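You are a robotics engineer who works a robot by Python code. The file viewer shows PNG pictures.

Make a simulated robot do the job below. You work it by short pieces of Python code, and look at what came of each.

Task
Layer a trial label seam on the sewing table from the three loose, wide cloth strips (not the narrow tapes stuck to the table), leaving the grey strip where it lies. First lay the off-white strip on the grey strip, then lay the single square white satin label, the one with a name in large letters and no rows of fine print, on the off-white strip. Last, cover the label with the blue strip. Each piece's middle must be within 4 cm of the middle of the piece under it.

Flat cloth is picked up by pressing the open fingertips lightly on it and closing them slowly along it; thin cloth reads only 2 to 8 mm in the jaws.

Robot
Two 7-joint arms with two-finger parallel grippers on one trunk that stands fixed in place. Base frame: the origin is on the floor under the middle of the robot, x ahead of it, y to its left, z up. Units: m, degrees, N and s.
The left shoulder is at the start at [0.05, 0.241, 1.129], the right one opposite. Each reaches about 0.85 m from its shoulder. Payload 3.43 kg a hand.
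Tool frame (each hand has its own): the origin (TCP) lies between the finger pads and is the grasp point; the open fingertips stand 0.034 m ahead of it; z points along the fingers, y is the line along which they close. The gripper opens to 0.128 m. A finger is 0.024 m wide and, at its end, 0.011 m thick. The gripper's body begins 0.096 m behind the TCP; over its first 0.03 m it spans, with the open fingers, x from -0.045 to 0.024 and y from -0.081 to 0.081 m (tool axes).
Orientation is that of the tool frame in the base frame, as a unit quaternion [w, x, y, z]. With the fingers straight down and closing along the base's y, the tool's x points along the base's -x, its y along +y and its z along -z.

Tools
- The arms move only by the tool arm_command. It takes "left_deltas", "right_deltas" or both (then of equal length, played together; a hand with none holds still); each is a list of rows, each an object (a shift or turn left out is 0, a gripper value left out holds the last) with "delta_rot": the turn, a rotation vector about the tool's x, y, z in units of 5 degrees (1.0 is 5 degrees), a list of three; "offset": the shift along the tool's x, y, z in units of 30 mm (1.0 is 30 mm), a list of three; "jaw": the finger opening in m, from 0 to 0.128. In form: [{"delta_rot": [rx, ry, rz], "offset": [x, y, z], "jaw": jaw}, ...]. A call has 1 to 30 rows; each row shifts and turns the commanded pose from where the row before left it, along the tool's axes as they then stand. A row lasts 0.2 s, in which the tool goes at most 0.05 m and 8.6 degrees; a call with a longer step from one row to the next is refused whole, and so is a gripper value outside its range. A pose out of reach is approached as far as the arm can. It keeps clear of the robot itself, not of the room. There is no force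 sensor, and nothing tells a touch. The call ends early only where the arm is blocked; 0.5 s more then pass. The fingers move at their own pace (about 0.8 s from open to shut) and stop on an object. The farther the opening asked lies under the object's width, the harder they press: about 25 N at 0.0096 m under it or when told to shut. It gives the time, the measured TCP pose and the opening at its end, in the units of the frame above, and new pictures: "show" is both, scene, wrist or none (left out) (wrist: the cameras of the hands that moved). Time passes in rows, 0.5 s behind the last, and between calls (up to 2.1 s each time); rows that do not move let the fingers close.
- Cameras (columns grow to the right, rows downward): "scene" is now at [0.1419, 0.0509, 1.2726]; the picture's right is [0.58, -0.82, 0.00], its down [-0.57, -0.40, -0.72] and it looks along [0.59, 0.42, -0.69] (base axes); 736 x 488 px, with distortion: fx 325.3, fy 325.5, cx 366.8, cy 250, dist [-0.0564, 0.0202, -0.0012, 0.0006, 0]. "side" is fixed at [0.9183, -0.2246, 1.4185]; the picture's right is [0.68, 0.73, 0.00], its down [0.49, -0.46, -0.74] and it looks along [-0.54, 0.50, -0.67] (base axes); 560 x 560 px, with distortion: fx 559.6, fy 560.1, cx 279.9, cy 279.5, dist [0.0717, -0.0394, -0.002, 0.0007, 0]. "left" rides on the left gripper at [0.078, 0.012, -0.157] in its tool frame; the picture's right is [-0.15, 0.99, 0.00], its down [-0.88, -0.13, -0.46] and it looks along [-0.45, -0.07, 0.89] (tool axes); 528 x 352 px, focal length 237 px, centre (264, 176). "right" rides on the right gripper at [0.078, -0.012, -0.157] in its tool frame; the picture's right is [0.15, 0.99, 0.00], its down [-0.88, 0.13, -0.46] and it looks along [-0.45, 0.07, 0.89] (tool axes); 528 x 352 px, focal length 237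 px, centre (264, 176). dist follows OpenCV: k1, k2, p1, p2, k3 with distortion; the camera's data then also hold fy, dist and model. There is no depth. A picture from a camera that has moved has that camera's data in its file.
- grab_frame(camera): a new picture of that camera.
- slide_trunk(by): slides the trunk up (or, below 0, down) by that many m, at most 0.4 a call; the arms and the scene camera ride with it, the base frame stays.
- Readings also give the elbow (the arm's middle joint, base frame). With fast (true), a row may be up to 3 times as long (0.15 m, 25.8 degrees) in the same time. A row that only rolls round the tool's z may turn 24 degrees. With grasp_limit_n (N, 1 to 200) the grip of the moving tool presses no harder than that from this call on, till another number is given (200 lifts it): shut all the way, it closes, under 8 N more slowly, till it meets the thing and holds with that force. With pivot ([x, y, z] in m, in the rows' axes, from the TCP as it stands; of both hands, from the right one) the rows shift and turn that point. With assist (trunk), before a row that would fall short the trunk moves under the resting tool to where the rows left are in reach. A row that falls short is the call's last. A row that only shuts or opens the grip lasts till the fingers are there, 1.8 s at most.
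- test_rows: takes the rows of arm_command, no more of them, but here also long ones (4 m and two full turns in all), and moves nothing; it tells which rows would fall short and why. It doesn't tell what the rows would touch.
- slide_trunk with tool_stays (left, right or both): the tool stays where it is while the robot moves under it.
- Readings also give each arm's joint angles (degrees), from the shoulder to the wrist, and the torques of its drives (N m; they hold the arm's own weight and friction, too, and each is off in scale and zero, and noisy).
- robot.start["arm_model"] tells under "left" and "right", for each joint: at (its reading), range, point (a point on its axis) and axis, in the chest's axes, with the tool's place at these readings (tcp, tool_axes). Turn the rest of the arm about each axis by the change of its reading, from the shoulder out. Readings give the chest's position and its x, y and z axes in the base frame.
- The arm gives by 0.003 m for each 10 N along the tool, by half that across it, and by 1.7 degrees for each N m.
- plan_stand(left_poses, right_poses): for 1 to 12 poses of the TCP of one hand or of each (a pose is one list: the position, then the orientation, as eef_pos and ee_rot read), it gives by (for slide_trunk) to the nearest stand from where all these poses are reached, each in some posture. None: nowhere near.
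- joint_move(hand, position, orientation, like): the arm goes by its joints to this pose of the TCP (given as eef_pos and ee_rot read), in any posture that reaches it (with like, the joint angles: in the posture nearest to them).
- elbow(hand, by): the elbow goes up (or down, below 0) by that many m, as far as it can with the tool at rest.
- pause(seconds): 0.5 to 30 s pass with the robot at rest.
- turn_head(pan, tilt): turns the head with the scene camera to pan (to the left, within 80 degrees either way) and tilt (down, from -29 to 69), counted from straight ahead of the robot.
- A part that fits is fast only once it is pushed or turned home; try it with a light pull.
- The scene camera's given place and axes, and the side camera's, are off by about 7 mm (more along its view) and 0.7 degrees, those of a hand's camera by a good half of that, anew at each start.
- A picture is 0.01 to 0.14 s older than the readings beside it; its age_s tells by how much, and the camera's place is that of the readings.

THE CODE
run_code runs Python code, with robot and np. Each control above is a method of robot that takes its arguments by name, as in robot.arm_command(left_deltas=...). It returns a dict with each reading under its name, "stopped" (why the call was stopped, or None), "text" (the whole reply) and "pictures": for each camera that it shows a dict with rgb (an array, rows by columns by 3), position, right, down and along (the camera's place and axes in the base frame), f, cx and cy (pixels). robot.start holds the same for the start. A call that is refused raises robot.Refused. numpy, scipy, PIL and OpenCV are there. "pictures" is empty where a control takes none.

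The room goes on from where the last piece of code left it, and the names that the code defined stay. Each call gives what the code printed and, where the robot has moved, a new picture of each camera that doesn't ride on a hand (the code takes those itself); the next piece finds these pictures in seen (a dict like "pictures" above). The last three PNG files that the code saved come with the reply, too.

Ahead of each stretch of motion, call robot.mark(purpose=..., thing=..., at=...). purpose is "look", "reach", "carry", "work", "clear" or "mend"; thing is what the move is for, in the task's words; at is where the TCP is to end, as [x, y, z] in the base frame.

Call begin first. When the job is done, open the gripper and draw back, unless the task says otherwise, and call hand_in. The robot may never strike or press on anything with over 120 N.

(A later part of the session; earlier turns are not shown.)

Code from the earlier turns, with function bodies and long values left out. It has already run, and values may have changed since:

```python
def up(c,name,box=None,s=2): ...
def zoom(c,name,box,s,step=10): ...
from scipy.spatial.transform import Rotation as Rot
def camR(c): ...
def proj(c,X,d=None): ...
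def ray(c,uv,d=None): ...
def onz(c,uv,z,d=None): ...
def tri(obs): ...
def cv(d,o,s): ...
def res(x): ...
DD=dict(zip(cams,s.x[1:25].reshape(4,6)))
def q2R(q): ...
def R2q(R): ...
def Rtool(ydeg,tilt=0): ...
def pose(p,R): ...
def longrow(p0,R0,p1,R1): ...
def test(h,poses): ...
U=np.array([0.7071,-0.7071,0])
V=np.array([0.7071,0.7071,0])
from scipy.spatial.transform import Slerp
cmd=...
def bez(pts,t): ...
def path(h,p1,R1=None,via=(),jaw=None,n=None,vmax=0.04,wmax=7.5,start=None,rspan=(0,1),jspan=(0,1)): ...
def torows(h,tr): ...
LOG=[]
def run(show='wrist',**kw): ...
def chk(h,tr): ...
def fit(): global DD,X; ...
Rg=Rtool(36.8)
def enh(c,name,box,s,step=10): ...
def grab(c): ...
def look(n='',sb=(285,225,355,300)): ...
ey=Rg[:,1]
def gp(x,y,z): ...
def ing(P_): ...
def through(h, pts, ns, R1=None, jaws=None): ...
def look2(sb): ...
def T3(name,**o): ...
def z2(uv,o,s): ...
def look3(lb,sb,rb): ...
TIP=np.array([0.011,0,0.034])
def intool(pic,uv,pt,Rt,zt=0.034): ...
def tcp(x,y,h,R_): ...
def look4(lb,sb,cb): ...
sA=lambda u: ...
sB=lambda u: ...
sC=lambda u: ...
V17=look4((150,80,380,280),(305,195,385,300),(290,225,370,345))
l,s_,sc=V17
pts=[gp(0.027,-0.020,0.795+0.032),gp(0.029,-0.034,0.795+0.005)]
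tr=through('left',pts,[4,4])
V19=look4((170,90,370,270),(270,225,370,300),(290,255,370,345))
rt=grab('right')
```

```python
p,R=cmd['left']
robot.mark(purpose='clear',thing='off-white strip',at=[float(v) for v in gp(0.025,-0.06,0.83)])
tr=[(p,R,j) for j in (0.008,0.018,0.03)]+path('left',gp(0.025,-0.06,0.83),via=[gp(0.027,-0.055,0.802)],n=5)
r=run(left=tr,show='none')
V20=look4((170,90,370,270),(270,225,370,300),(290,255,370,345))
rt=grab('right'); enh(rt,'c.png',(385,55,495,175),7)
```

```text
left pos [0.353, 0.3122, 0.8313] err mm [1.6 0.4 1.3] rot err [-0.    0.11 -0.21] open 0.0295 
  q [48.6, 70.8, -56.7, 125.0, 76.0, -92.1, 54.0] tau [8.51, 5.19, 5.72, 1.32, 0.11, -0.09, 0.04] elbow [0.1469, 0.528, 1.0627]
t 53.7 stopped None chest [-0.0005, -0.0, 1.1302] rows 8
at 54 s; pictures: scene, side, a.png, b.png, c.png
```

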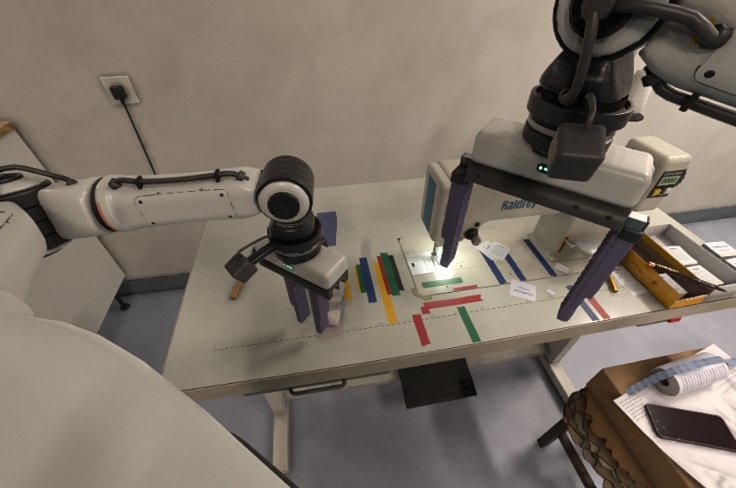

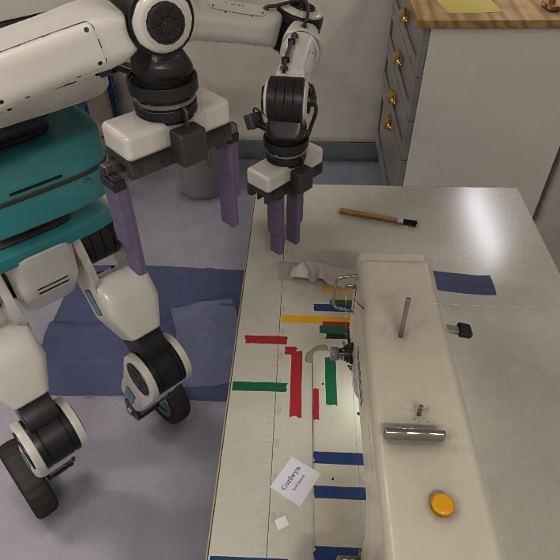

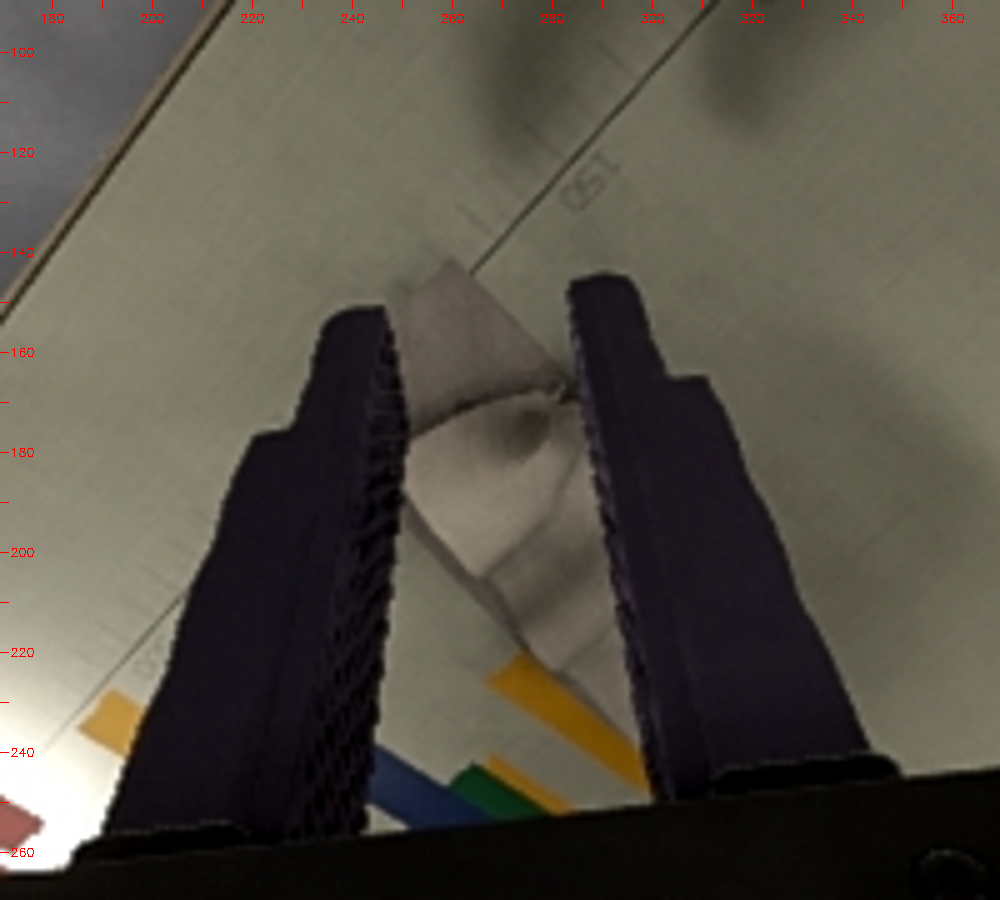

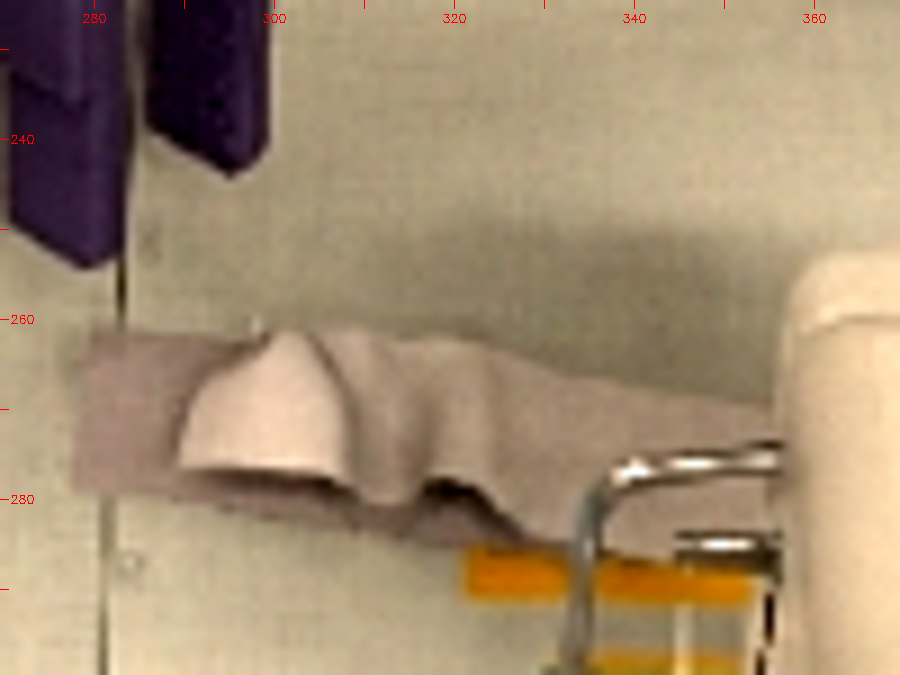

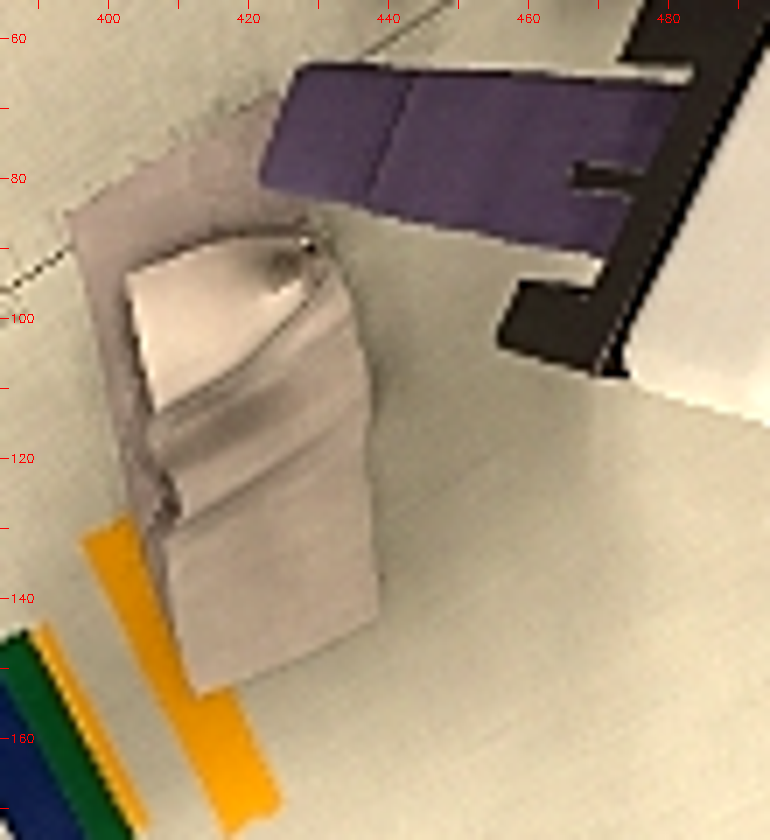

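```python
l,s_,sc=V20
T3('near right',side=(s_,z2((178,466),(270,225),9)),right=(rt,z2((125,272),(385,55),7)))
T3('near left',side=(s_,z2((255,325),(270,225),9)),right=(rt,z2((312,238),(385,55),7)),left=(l,z2((560,385),(170,90),5)))
T3('ripple1',side=(s_,z2((340,475),(270,225),9)),right=(rt,z2((157,410),(385,55),7)),left=(l,z2((480,578),(170,90),5)))
T3('ripple2',side=(s_,z2((480,480),(270,225),9)),right=(rt,z2((185,525),(385,55),7)),left=(l,z2((555,670),(170,90),5)))
for uv in[(190,695),(378,615)]: print('far',ing(onz(rt,z2(uv,(385,55),7),0.762,DD['right'])))
for uv in[(410,440),(470,405),(520,392)]: print('end edge',ing(onz(l,z2(uv,(170,90),5),0.764,DD['left'])))
print('gnl',ing(onz(l,z2((452,257),(170,90),5),0.762,DD['left'])))
```

```text
near right [-0.0155 -0.0438] 0.7627 [array([-0.1,  0.1]), array([0.1, 0. ])]
near left [ 0.0226 -0.0342] 0.7682 [array([0.2, 0.2]), array([ 0.3, -0.9]), array([0.1, 0.9])]
ripple1 [-0.0193 -0.0112] 0.7692 [array([ 0.1, -0.1]), array([-0.1, -0.1]), array([0. , 0.1])]
ripple2 [-0.0216  0.0167] 0.7741 [array([0.5, 0. ]), array([-0.2, -0.9]), array([0. , 0.9])]
far [-0.02590383  0.07279369]
far [0.02213429 0.07336211]
end edge [-0.00964427 -0.04450473]
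end edge [ 0.00526646 -0.04223785]
end edge [ 0.01497738 -0.03762483]
gnl [ 0.02344833 -0.06803982]
at 54 s; pictures: none, as the robot has not moved
```

```python
end=gp(0.003,0.002,0.7938)
robot.mark(purpose='work',thing='off-white strip',at=[float(v) for v in gp(0.003,-0.007,0.7938)])
tr=through('left',[gp(0.003,0.002,0.818),end],[10,4],R1=[Rg,Rg],jaws={2:0.066})
p0,R0=cmd['left']; sp=Slerp([0,1],Rot.from_matrix([R0,Rg]))
tr=[(t[0],sp(min(1,(lambda u:3*u*u-2*u**3)(min(1,(i+1)/11)))).as_matrix(),t[2]) for i,t in enumerate(tr)]
r=run(left=tr,show='none')
V21=look4((170,90,370,230),(270,225,370,300),(290,255,370,345))
rt=grab('right'); enh(rt,'c.png',(385,55,495,175),7)
```

```text
left pos [0.4152, 0.3301, 0.795] err mm [ 1.  -1.2  1.2] rot err [ 0.    0.26 -0.07] open 0.0665 
  q [50.8, 63.3, -60.2, 108.2, 72.4, -89.6, -12.6] tau [8.35, 5.32, 4.82, 1.83, -0.1, 0.33, 0.08] elbow [0.1757, 0.5087, 1.0386]
t 56.8 stopped None chest [-0.0009, -0.0002, 1.1303] rows 14
at 57 s; pictures: scene, side, a.png, b.png, c.png
```

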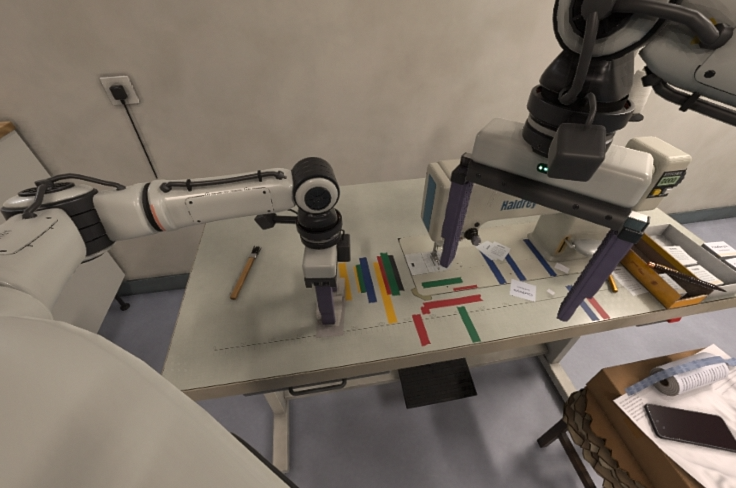

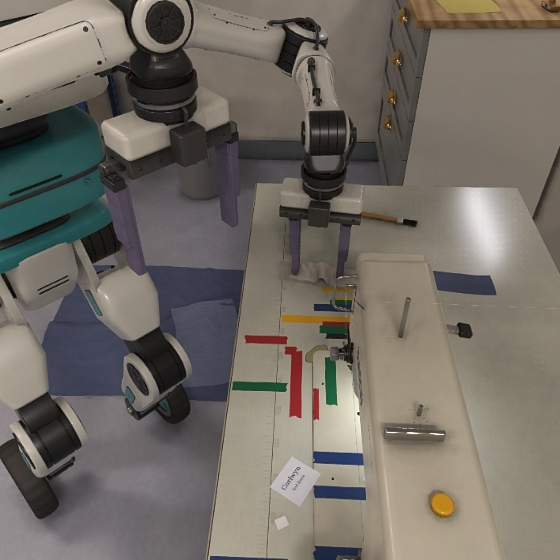

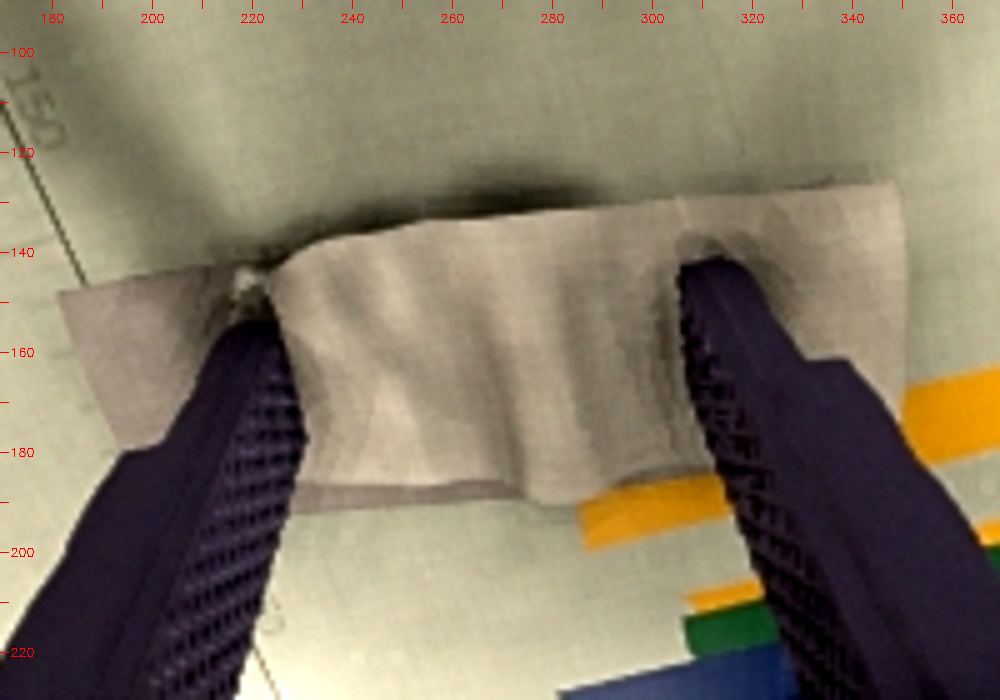

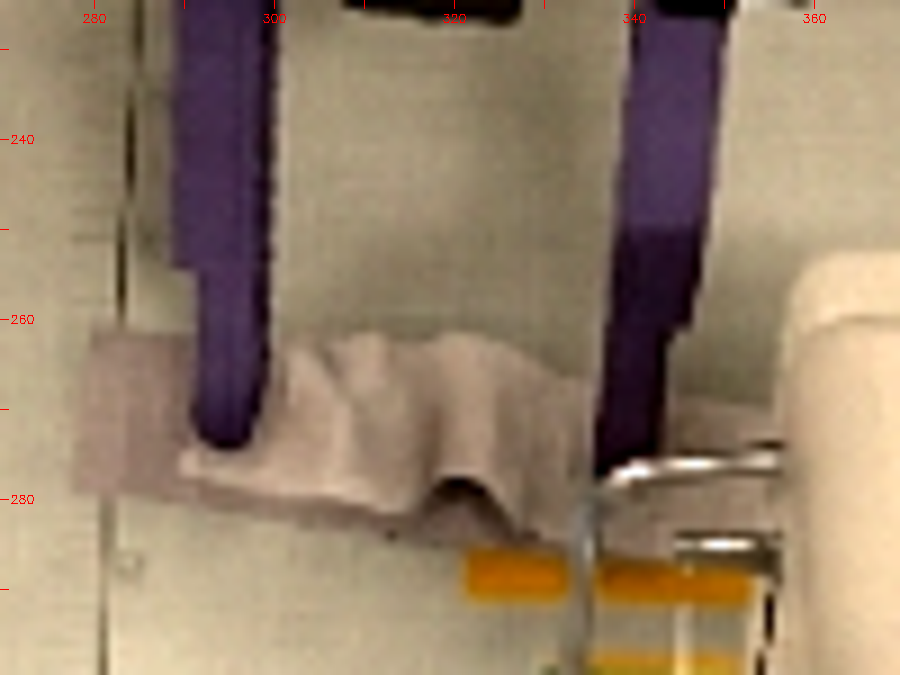

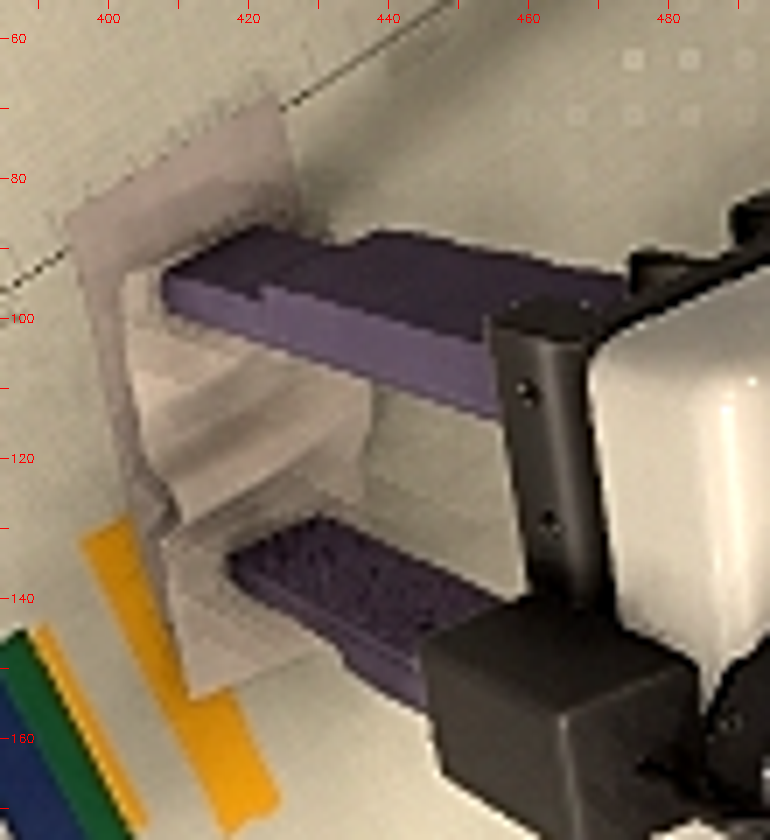

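```python
p,R=cmd['left']; p=p+[0,0,-0.0008]
tr=[(p-ey*0.002*k,R,0.066+0.004*(k+0)) for k in range(1,5)]
tr=[(p,R,None)]+tr
r=run(left=tr,show='none')
V22=look4((160,90,360,230),(270,225,370,300),(290,255,370,345))
rt=grab('right'); enh(rt,'c.png',(385,55,495,175),7)
```

```text
left pos [0.4099, 0.3263, 0.7967] err mm [ 2.1 -0.2  3.7] rot err [-0.21 -0.15  0.03] open 0.0812 
  q [50.2, 64.0, -60.1, 110.1, 72.2, -89.1, -11.4] tau [6.46, 5.08, 3.98, 2.0, 0.31, -0.12, 0.09] elbow [0.1735, 0.5139, 1.0418]
t 58.1 stopped None chest [-0.0006, -0.0001, 1.1302] rows 5
at 58 s; pictures: scene, side, a.png, b.png, c.png
```

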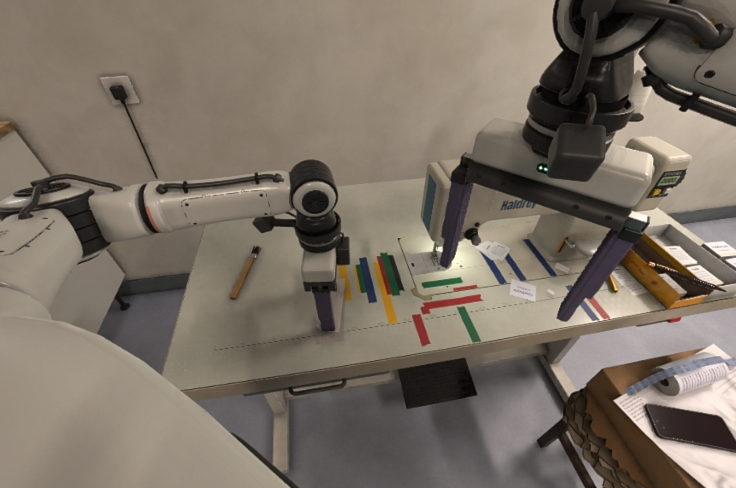

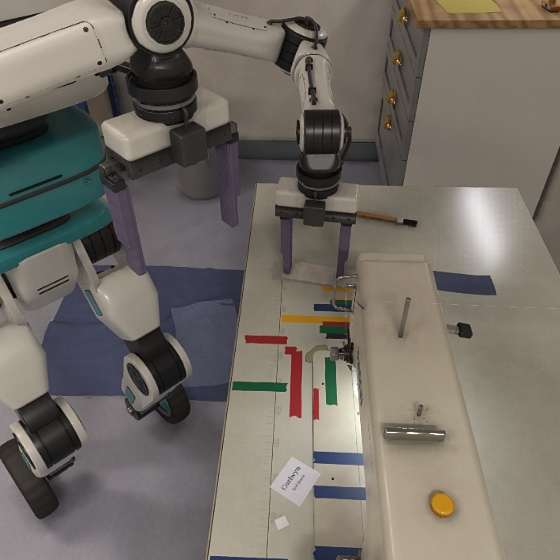

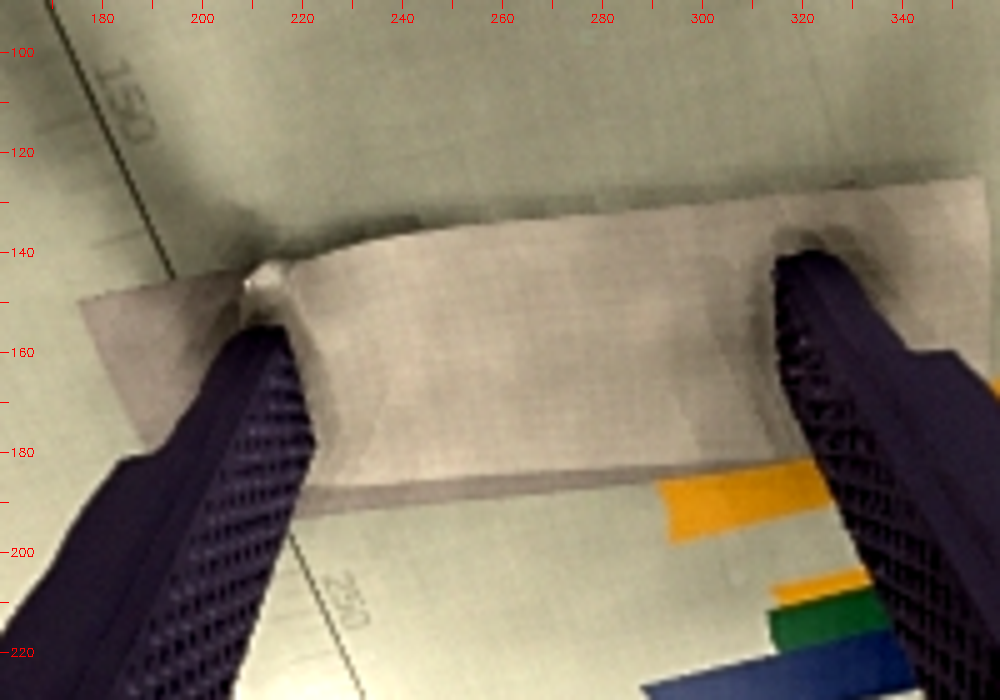

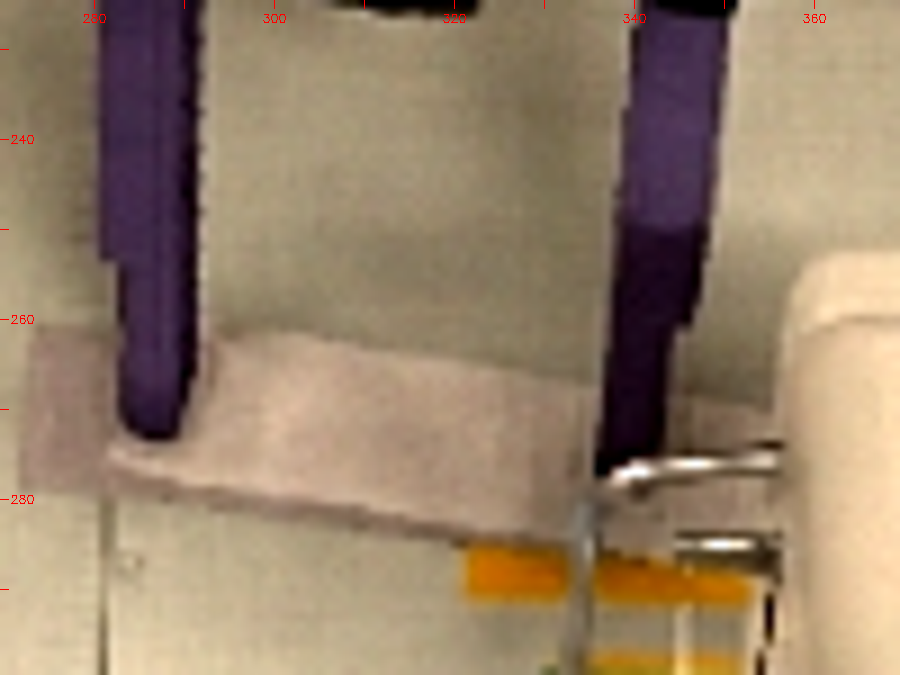

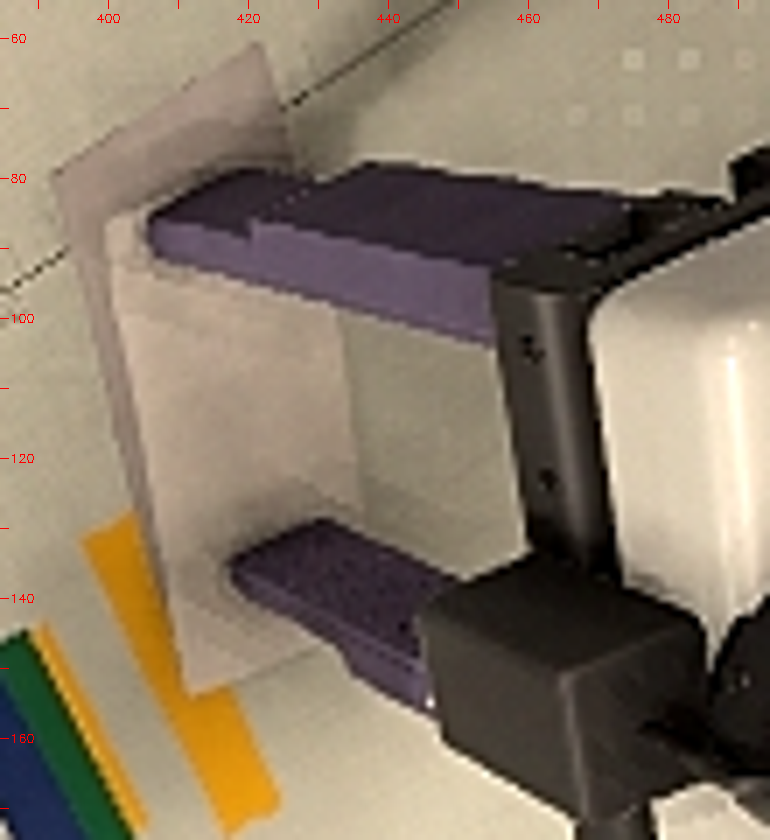

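```python
print('gnl',ing(onz(V22[0],z2((78,302),(160,90),5),0.762,DD['left'])),'wfl',ing(onz(V22[0],z2((985,175),(160,90),5),0.762,DD['left'])))
p,R=cmd['left']
robot.mark(purpose='mend',thing='grey strip',at=[float(v) for v in p+ey*0.0115])
r=run(left=path('left',p+ey*0.0115,n=3),show='none')
V23=look4((160,90,360,230),(265,225,365,300),(290,255,370,345))
L=np.array([0.6693,0.0318])
RL=Rtool(102.4,20); fL=np.array([np.cos(np.radians(12.4)),np.sin(np.radians(12.4)),0])
cL=np.array([*L,0.761])-0.004*fL
gL=cL-RL@TIP
hL=gL+np.array([0,0,0.03])-0.012*fL
def uv3(u,v,z): return u*U+v*V+np.array([0,0,z])
p,R=cmd['left']
trL=through('left',[p+[0,0,0.035],uv3(0.12,0.46,0.875),uv3(0.30,0.425,0.875),hL],[3,5,7,7],R1=RL,jaws={5:0.030})
trL=[(t[0],Slerp([0,1],Rot.from_matrix([R,RL]))((lambda u:3*u*u-2*u**3)(np.clip((i-1)/17,0,1))).as_matrix(),t[2]) for i,t in enumerate(trL)]
trR=path('right',[0.36,-0.22,1.0],n=12)
trR+= [trR[-1]]*(len(trL)-len(trR))
print(robot.test_rows(left_deltas=torows('left',trL),right_deltas=torows('right',trR))['text'])
print(max(np.linalg.norm(x['offset'])*0.03 for x in torows('left',trL)),max(np.linalg.norm(x['delta_rot'])*5 for x in torows('left',trL)))
```

```text
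gnl [ 0.02175257 -0.07814944] wfl [0.02121658 0.07257907]
left pos [0.4187, 0.3333, 0.7961] err mm [ 1.7 -0.1  3.1] rot err [-0.05 -0.1   0.03] open 0.0815 
  q [50.6, 63.5, -59.9, 107.9, 72.5, -89.2, -13.2] tau [8.3, 5.24, 4.61, 0.6, -0.52, 0.09, 0.01] elbow [0.1747, 0.5123, 1.0389]
t 59.0 stopped None chest [-0.0009, -0.0003, 1.1302] rows 3
every row is in reach
0.0304015442556201 6.0154572143716125
at 59 s; pictures: scene, side, a.png, b.png, c.png
```

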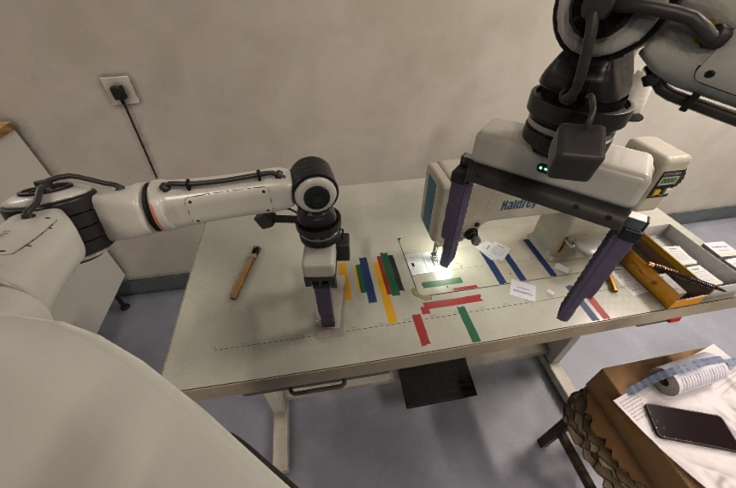

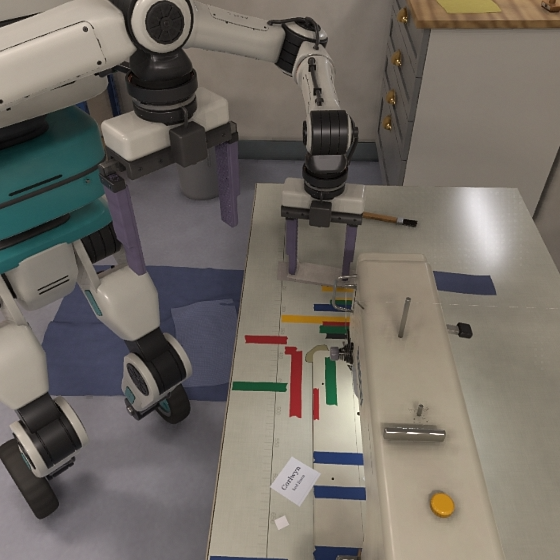

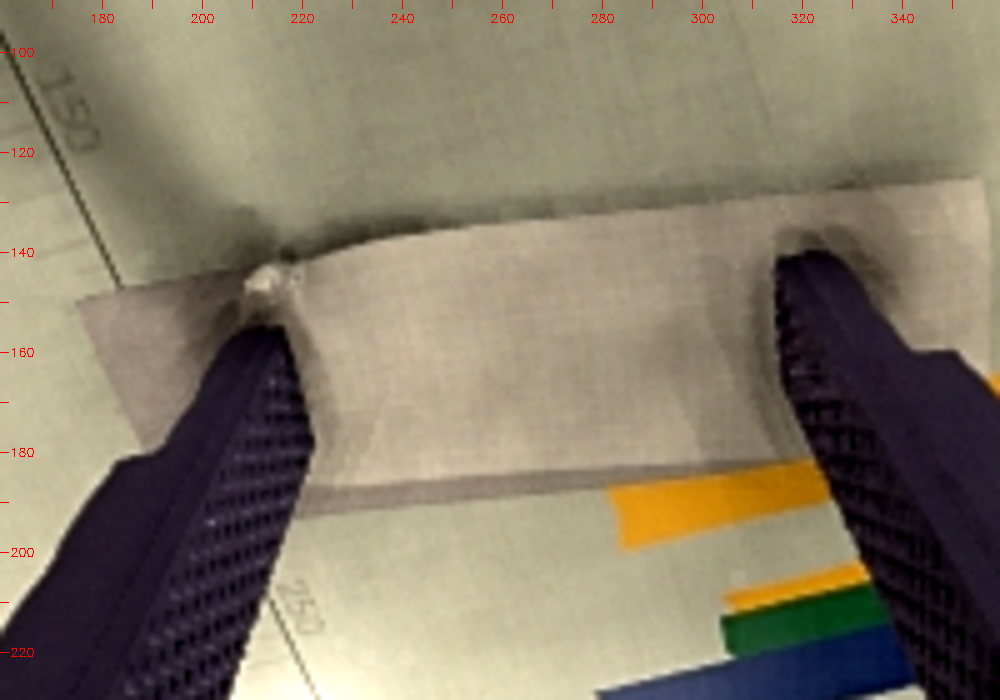

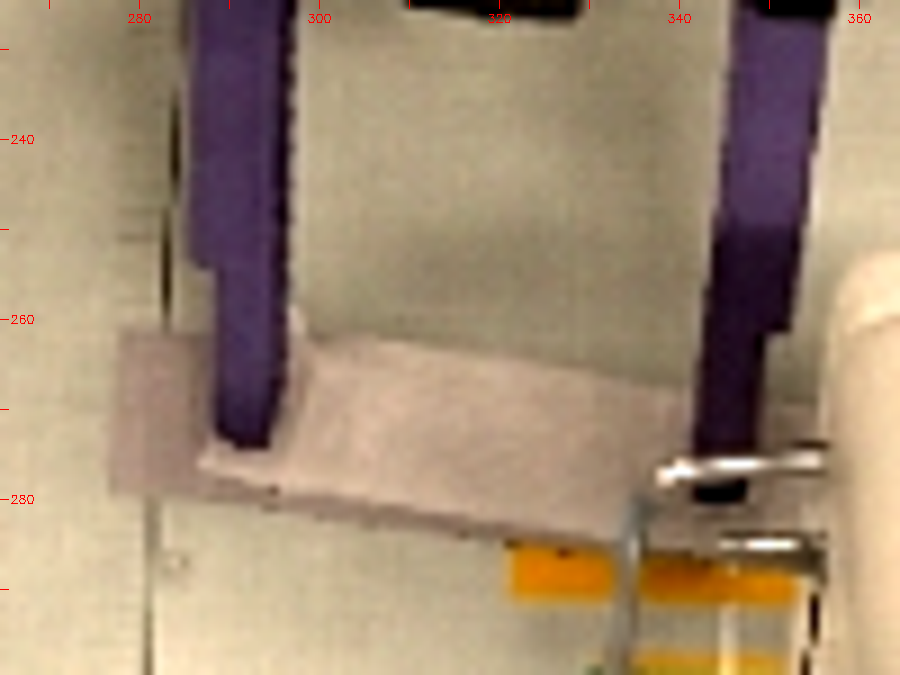

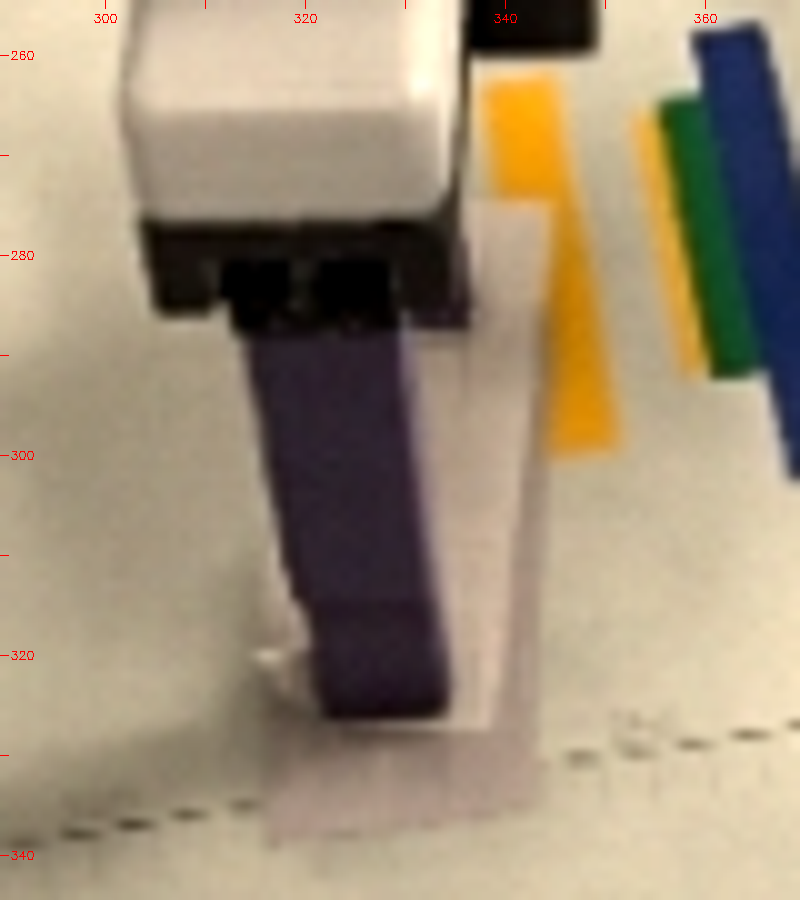

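```python
import itertools
def gpts():
    Q=[]
    for (x0,x1,y0,y1,z0,z1) in [(-0.03,0.03,-0.081,0.081,-0.16,-0.096),(-0.055,0,-0.025,0.025,-0.17,-0.096),(-0.045,0.045,-0.045,0.045,-0.29,-0.16),(0.06,0.11,-0.015,0.04,-0.19,-0.14),(-0.012,0.012,-0.04,0.04,-0.096,0.034)]:
        Q+=list(itertools.product(np.linspace(x0,x1,4),np.linspace(y0,y1,7),np.linspace(z0,z1,4)))
    return np.array(Q)
GP=gpts()
def clear(tr):
    out=[]
    for p_,R_,_ in tr:
        w=p_+GP@R_.T; q=np.stack([w@U,w@V,w[:,2]],1)
        ds=[]
        for lo,hi in [((0.26,0.56,0.80),(0.8,0.66,1.0)),((0.323,0.535,0.855),(0.36,0.57,0.89)),((0.275,0.53,0.90),(0.325,0.57,0.98))]:
            d=np.maximum(0,np.maximum(np.array(lo)-q,q-np.array(hi))); ds.append(np.linalg.norm(d,axis=1).min())
        out.append(min(ds))
    return np.round(out,3)
print(clear(trL),clear([(gL,RL,None)]))
assert clear(trL).min()>0.015
robot.mark(purpose='reach',thing='white satin label',at=[float(v) for v in gL])
r=run(left=trL,right=trR,show='none')
l=grab('left'); V24=l; enh(l,'a.png',(180,80,350,220),6)
enh(grab('scene'),'b.png',(280,190,620,360),4)
```

```text
[0.143 0.143 0.144 0.142 0.135 0.128 0.124 0.121 0.114 0.103 0.091 0.081
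 0.075 0.071 0.063 0.055 0.047 0.039 0.029 0.032 0.041 0.038] [0.019]
left pos [0.6536, 0.0292, 0.826] err mm [ 1.2  1.1 -0.7] rot err [ 0.15 -0.02 -0.33] open 0.0296 
  q [71.1, -3.3, -65.8, 45.2, 42.4, -82.2, 56.8] tau [18.12, -1.49, 3.44, 3.06, -0.36, 0.24, 0.0] elbow [0.3455, 0.2073, 1.0405]
right pos [0.3599, -0.2212, 0.9995] err mm [-0.1 -1.2 -0.5] rot err [-0. -0.  0.] open 0.1279 
  q [99.9, 55.7, -80.0, 122.6, -75.3, 102.1, -111.0] tau [11.11, -1.32, 3.73, 0.68, 0.13, -0.11, -0.14] elbow [0.2375, -0.486, 1.1657]
t 64.0 stopped None chest [-0.0001, 0.0001, 1.1308] rows 22
at 64 s; pictures: scene, side, a.png, b.png
```

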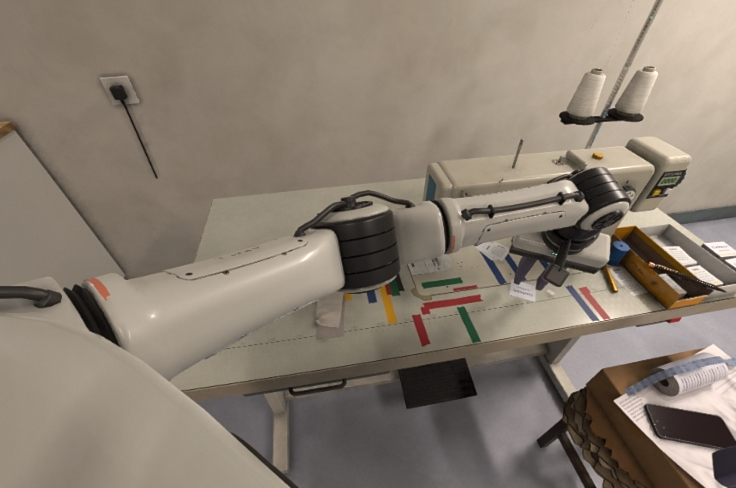

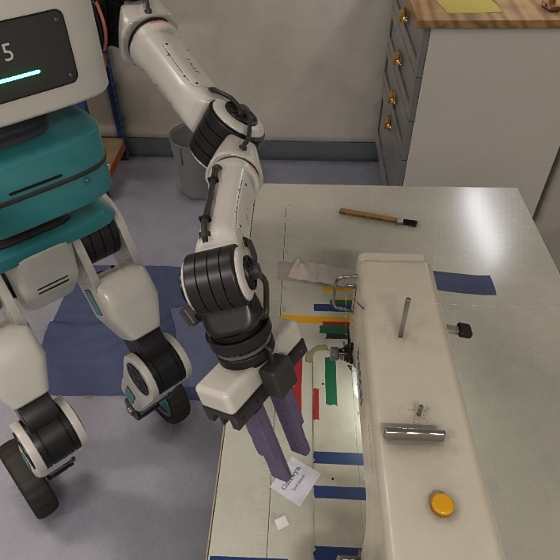

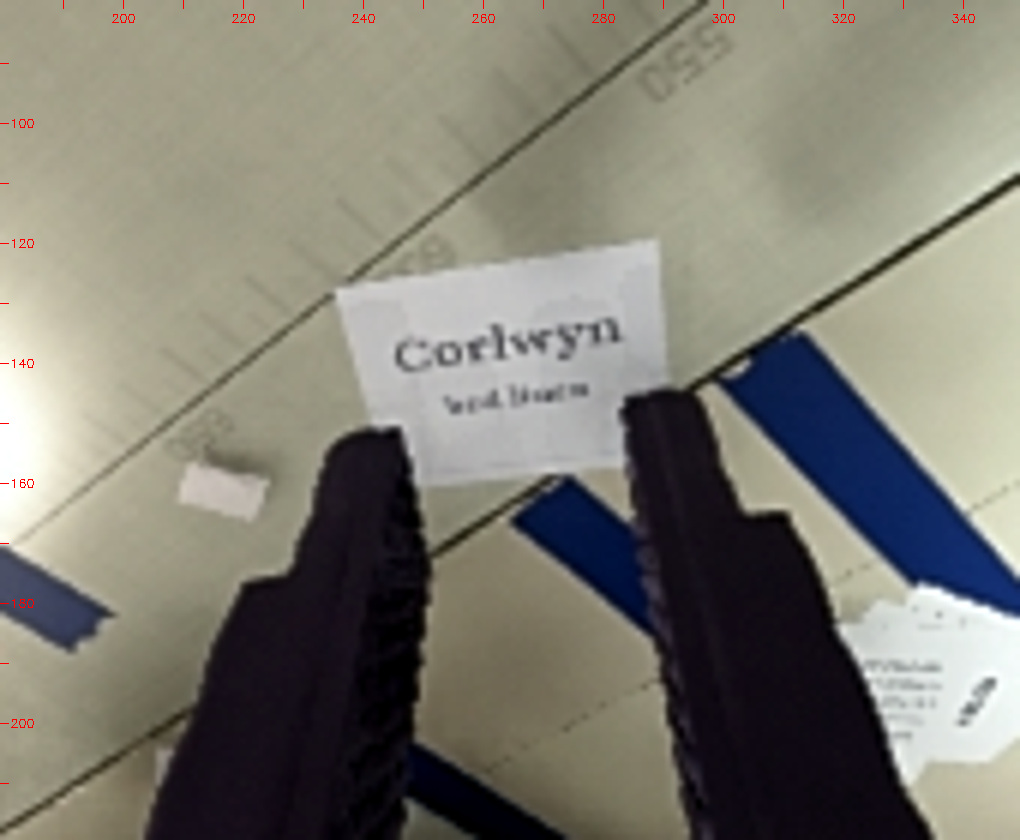

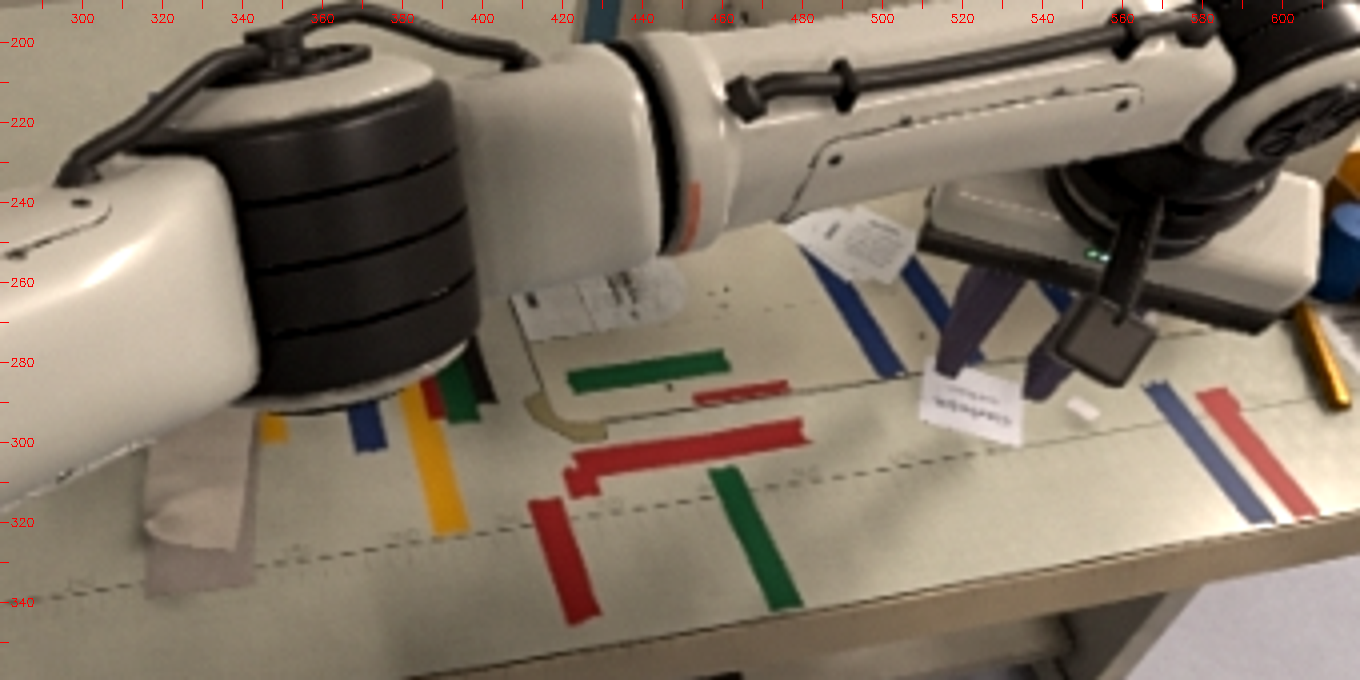

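```python
l=V24
c1=onz(l,z2((334,290),(180,80),6),0.761,DD['left']); c2=onz(l,z2((658,238),(180,80),6),0.761,DD['left']); c3=onz(l,z2((520,477),(180,80),6),0.761,DD['left'])
w=(c2-c1); print(np.linalg.norm(w),np.degrees(np.arctan2(w[1],w[0]))); w/=np.linalg.norm(w); f_=np.array([w[1],-w[0],0])
d=(c3-c1)@f_; Lc=(c1+c2)/2+f_*d/2; print(d,Lc)
r=LOG[-1]; err=np.array(r['left_eef_pos'])-cmd['left'][0]
cL=Lc-0.004*fL-0.0005*w; gL=cL-RL@TIP-np.array([err[0]*0.7,err[1]*0.7,0.0015])
print(gL,clear([(gL,RL,None)]))
tr=path('left',gL,via=[gL+[0,0,0.015]],n=6); chk('left',tr)
r=run(left=tr,show='none')
l=grab('left'); V25=l; enh(l,'a.png',(200,100,330,200),8)
enh(grab('side'),'b.png',(190,310,380,520),4)
```

```text
0.049814140094633 103.39984946677623
0.04404749649319943 [0.67033261 0.03265825 0.761     ]
[0.66444779 0.03025622 0.79521177] [0.019]
every row is in reach
left pos [0.6652, 0.0297, 0.7969] err mm [ 0.8 -0.6  1.7] rot err [ 0.05 -0.16 -0.33] open 0.0296 
  q [70.5, -7.0, -65.8, 35.0, 41.6, -75.8, 53.1] tau [13.96, -1.55, 2.41, 2.23, -0.11, 0.24, 0.02] elbow [0.3404, 0.186, 1.0388]
t 65.4 stopped None chest [-0.0006, 0.0001, 1.1309] rows 6
at 65 s; pictures: scene, side, a.png, b.png
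```

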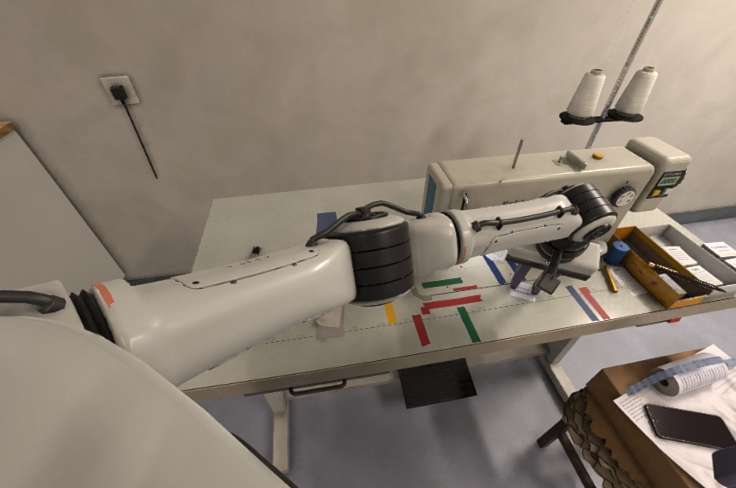

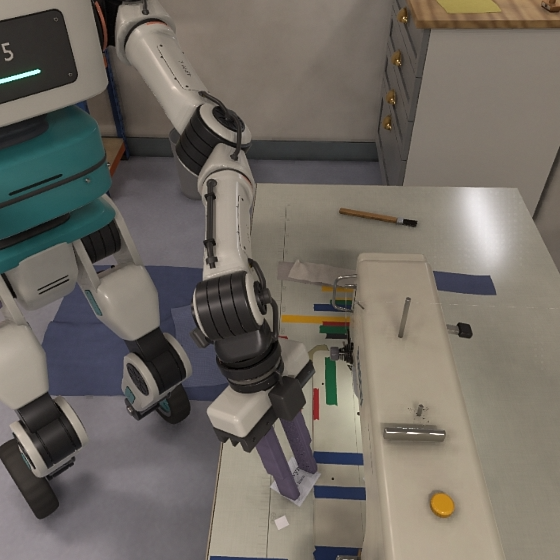

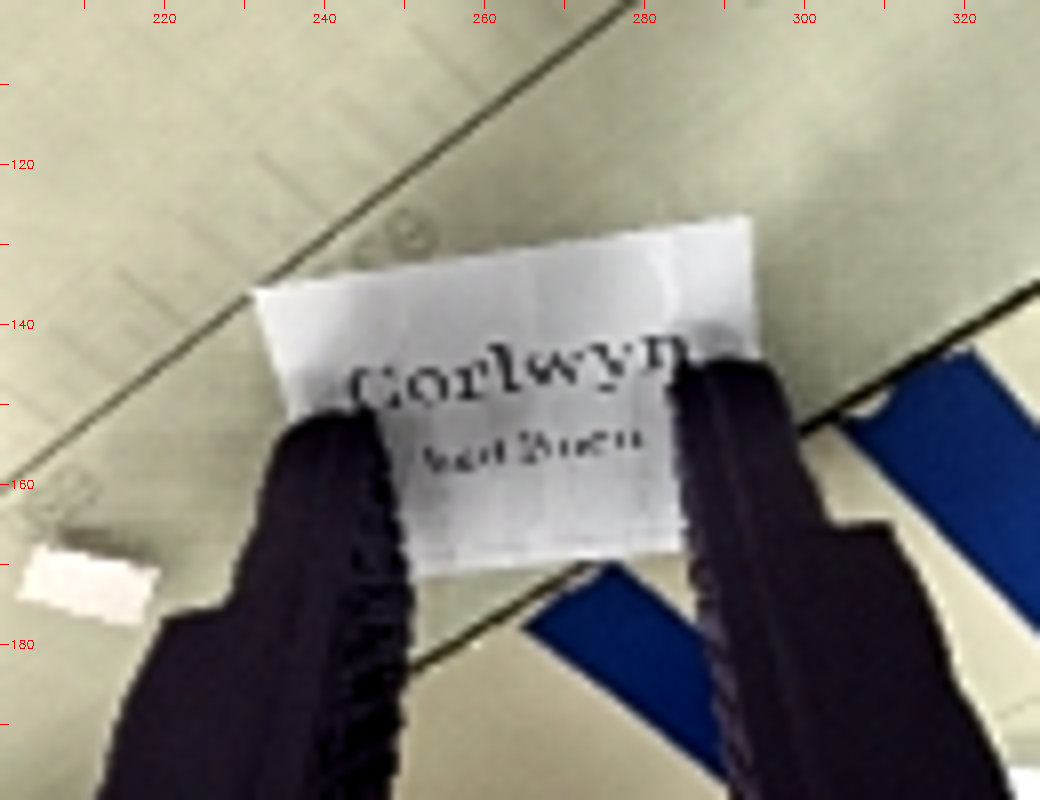

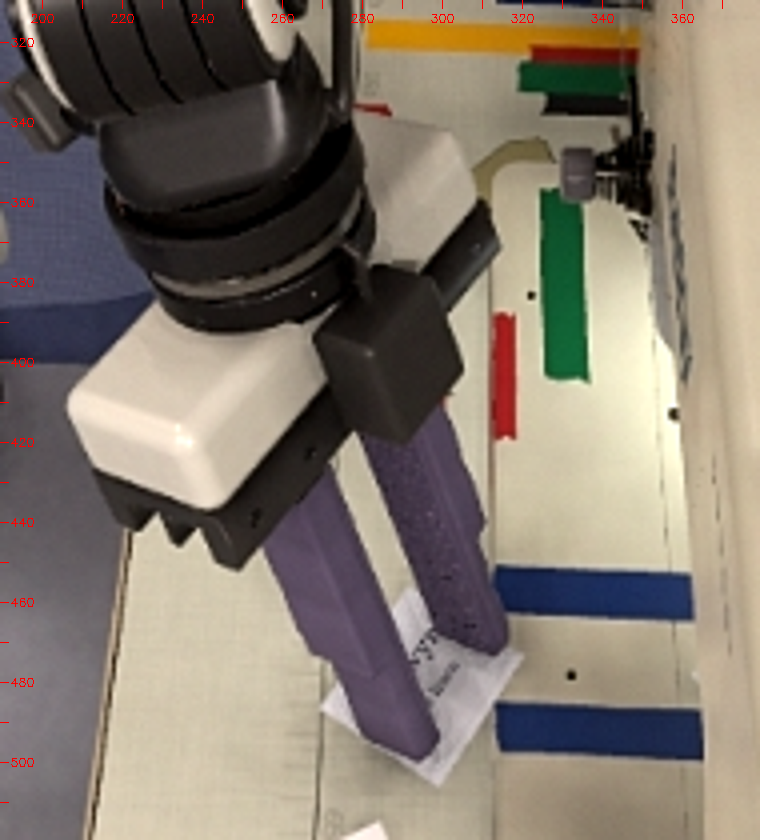

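```python
p,R=cmd['left']
r=run(left=[(p,R,j) for j in np.linspace(0.030,0,8)[1:]]+[(p,R,None)],show='none')
l=grab('left'); enh(l,'a.png',(200,100,330,200),8)
enh(grab('side'),'b.png',(250,420,340,520),9)
```

```text
left pos [0.6656, 0.0293, 0.7969] err mm [ 1.2 -1.   1.7] rot err [ 0.18 -0.13 -0.22] open 0.0021 
  q [70.6, -7.2, -65.5, 34.5, 41.5, -75.7, 52.7] tau [14.64, -0.41, 2.47, 2.65, 0.06, 0.09, 0.04] elbow [0.3405, 0.1817, 1.0373]
t 74.0 stopped None chest [-0.0006, 0.0001, 1.1308] rows 8
at 74 s; pictures: scene, side, a.png, b.png
```

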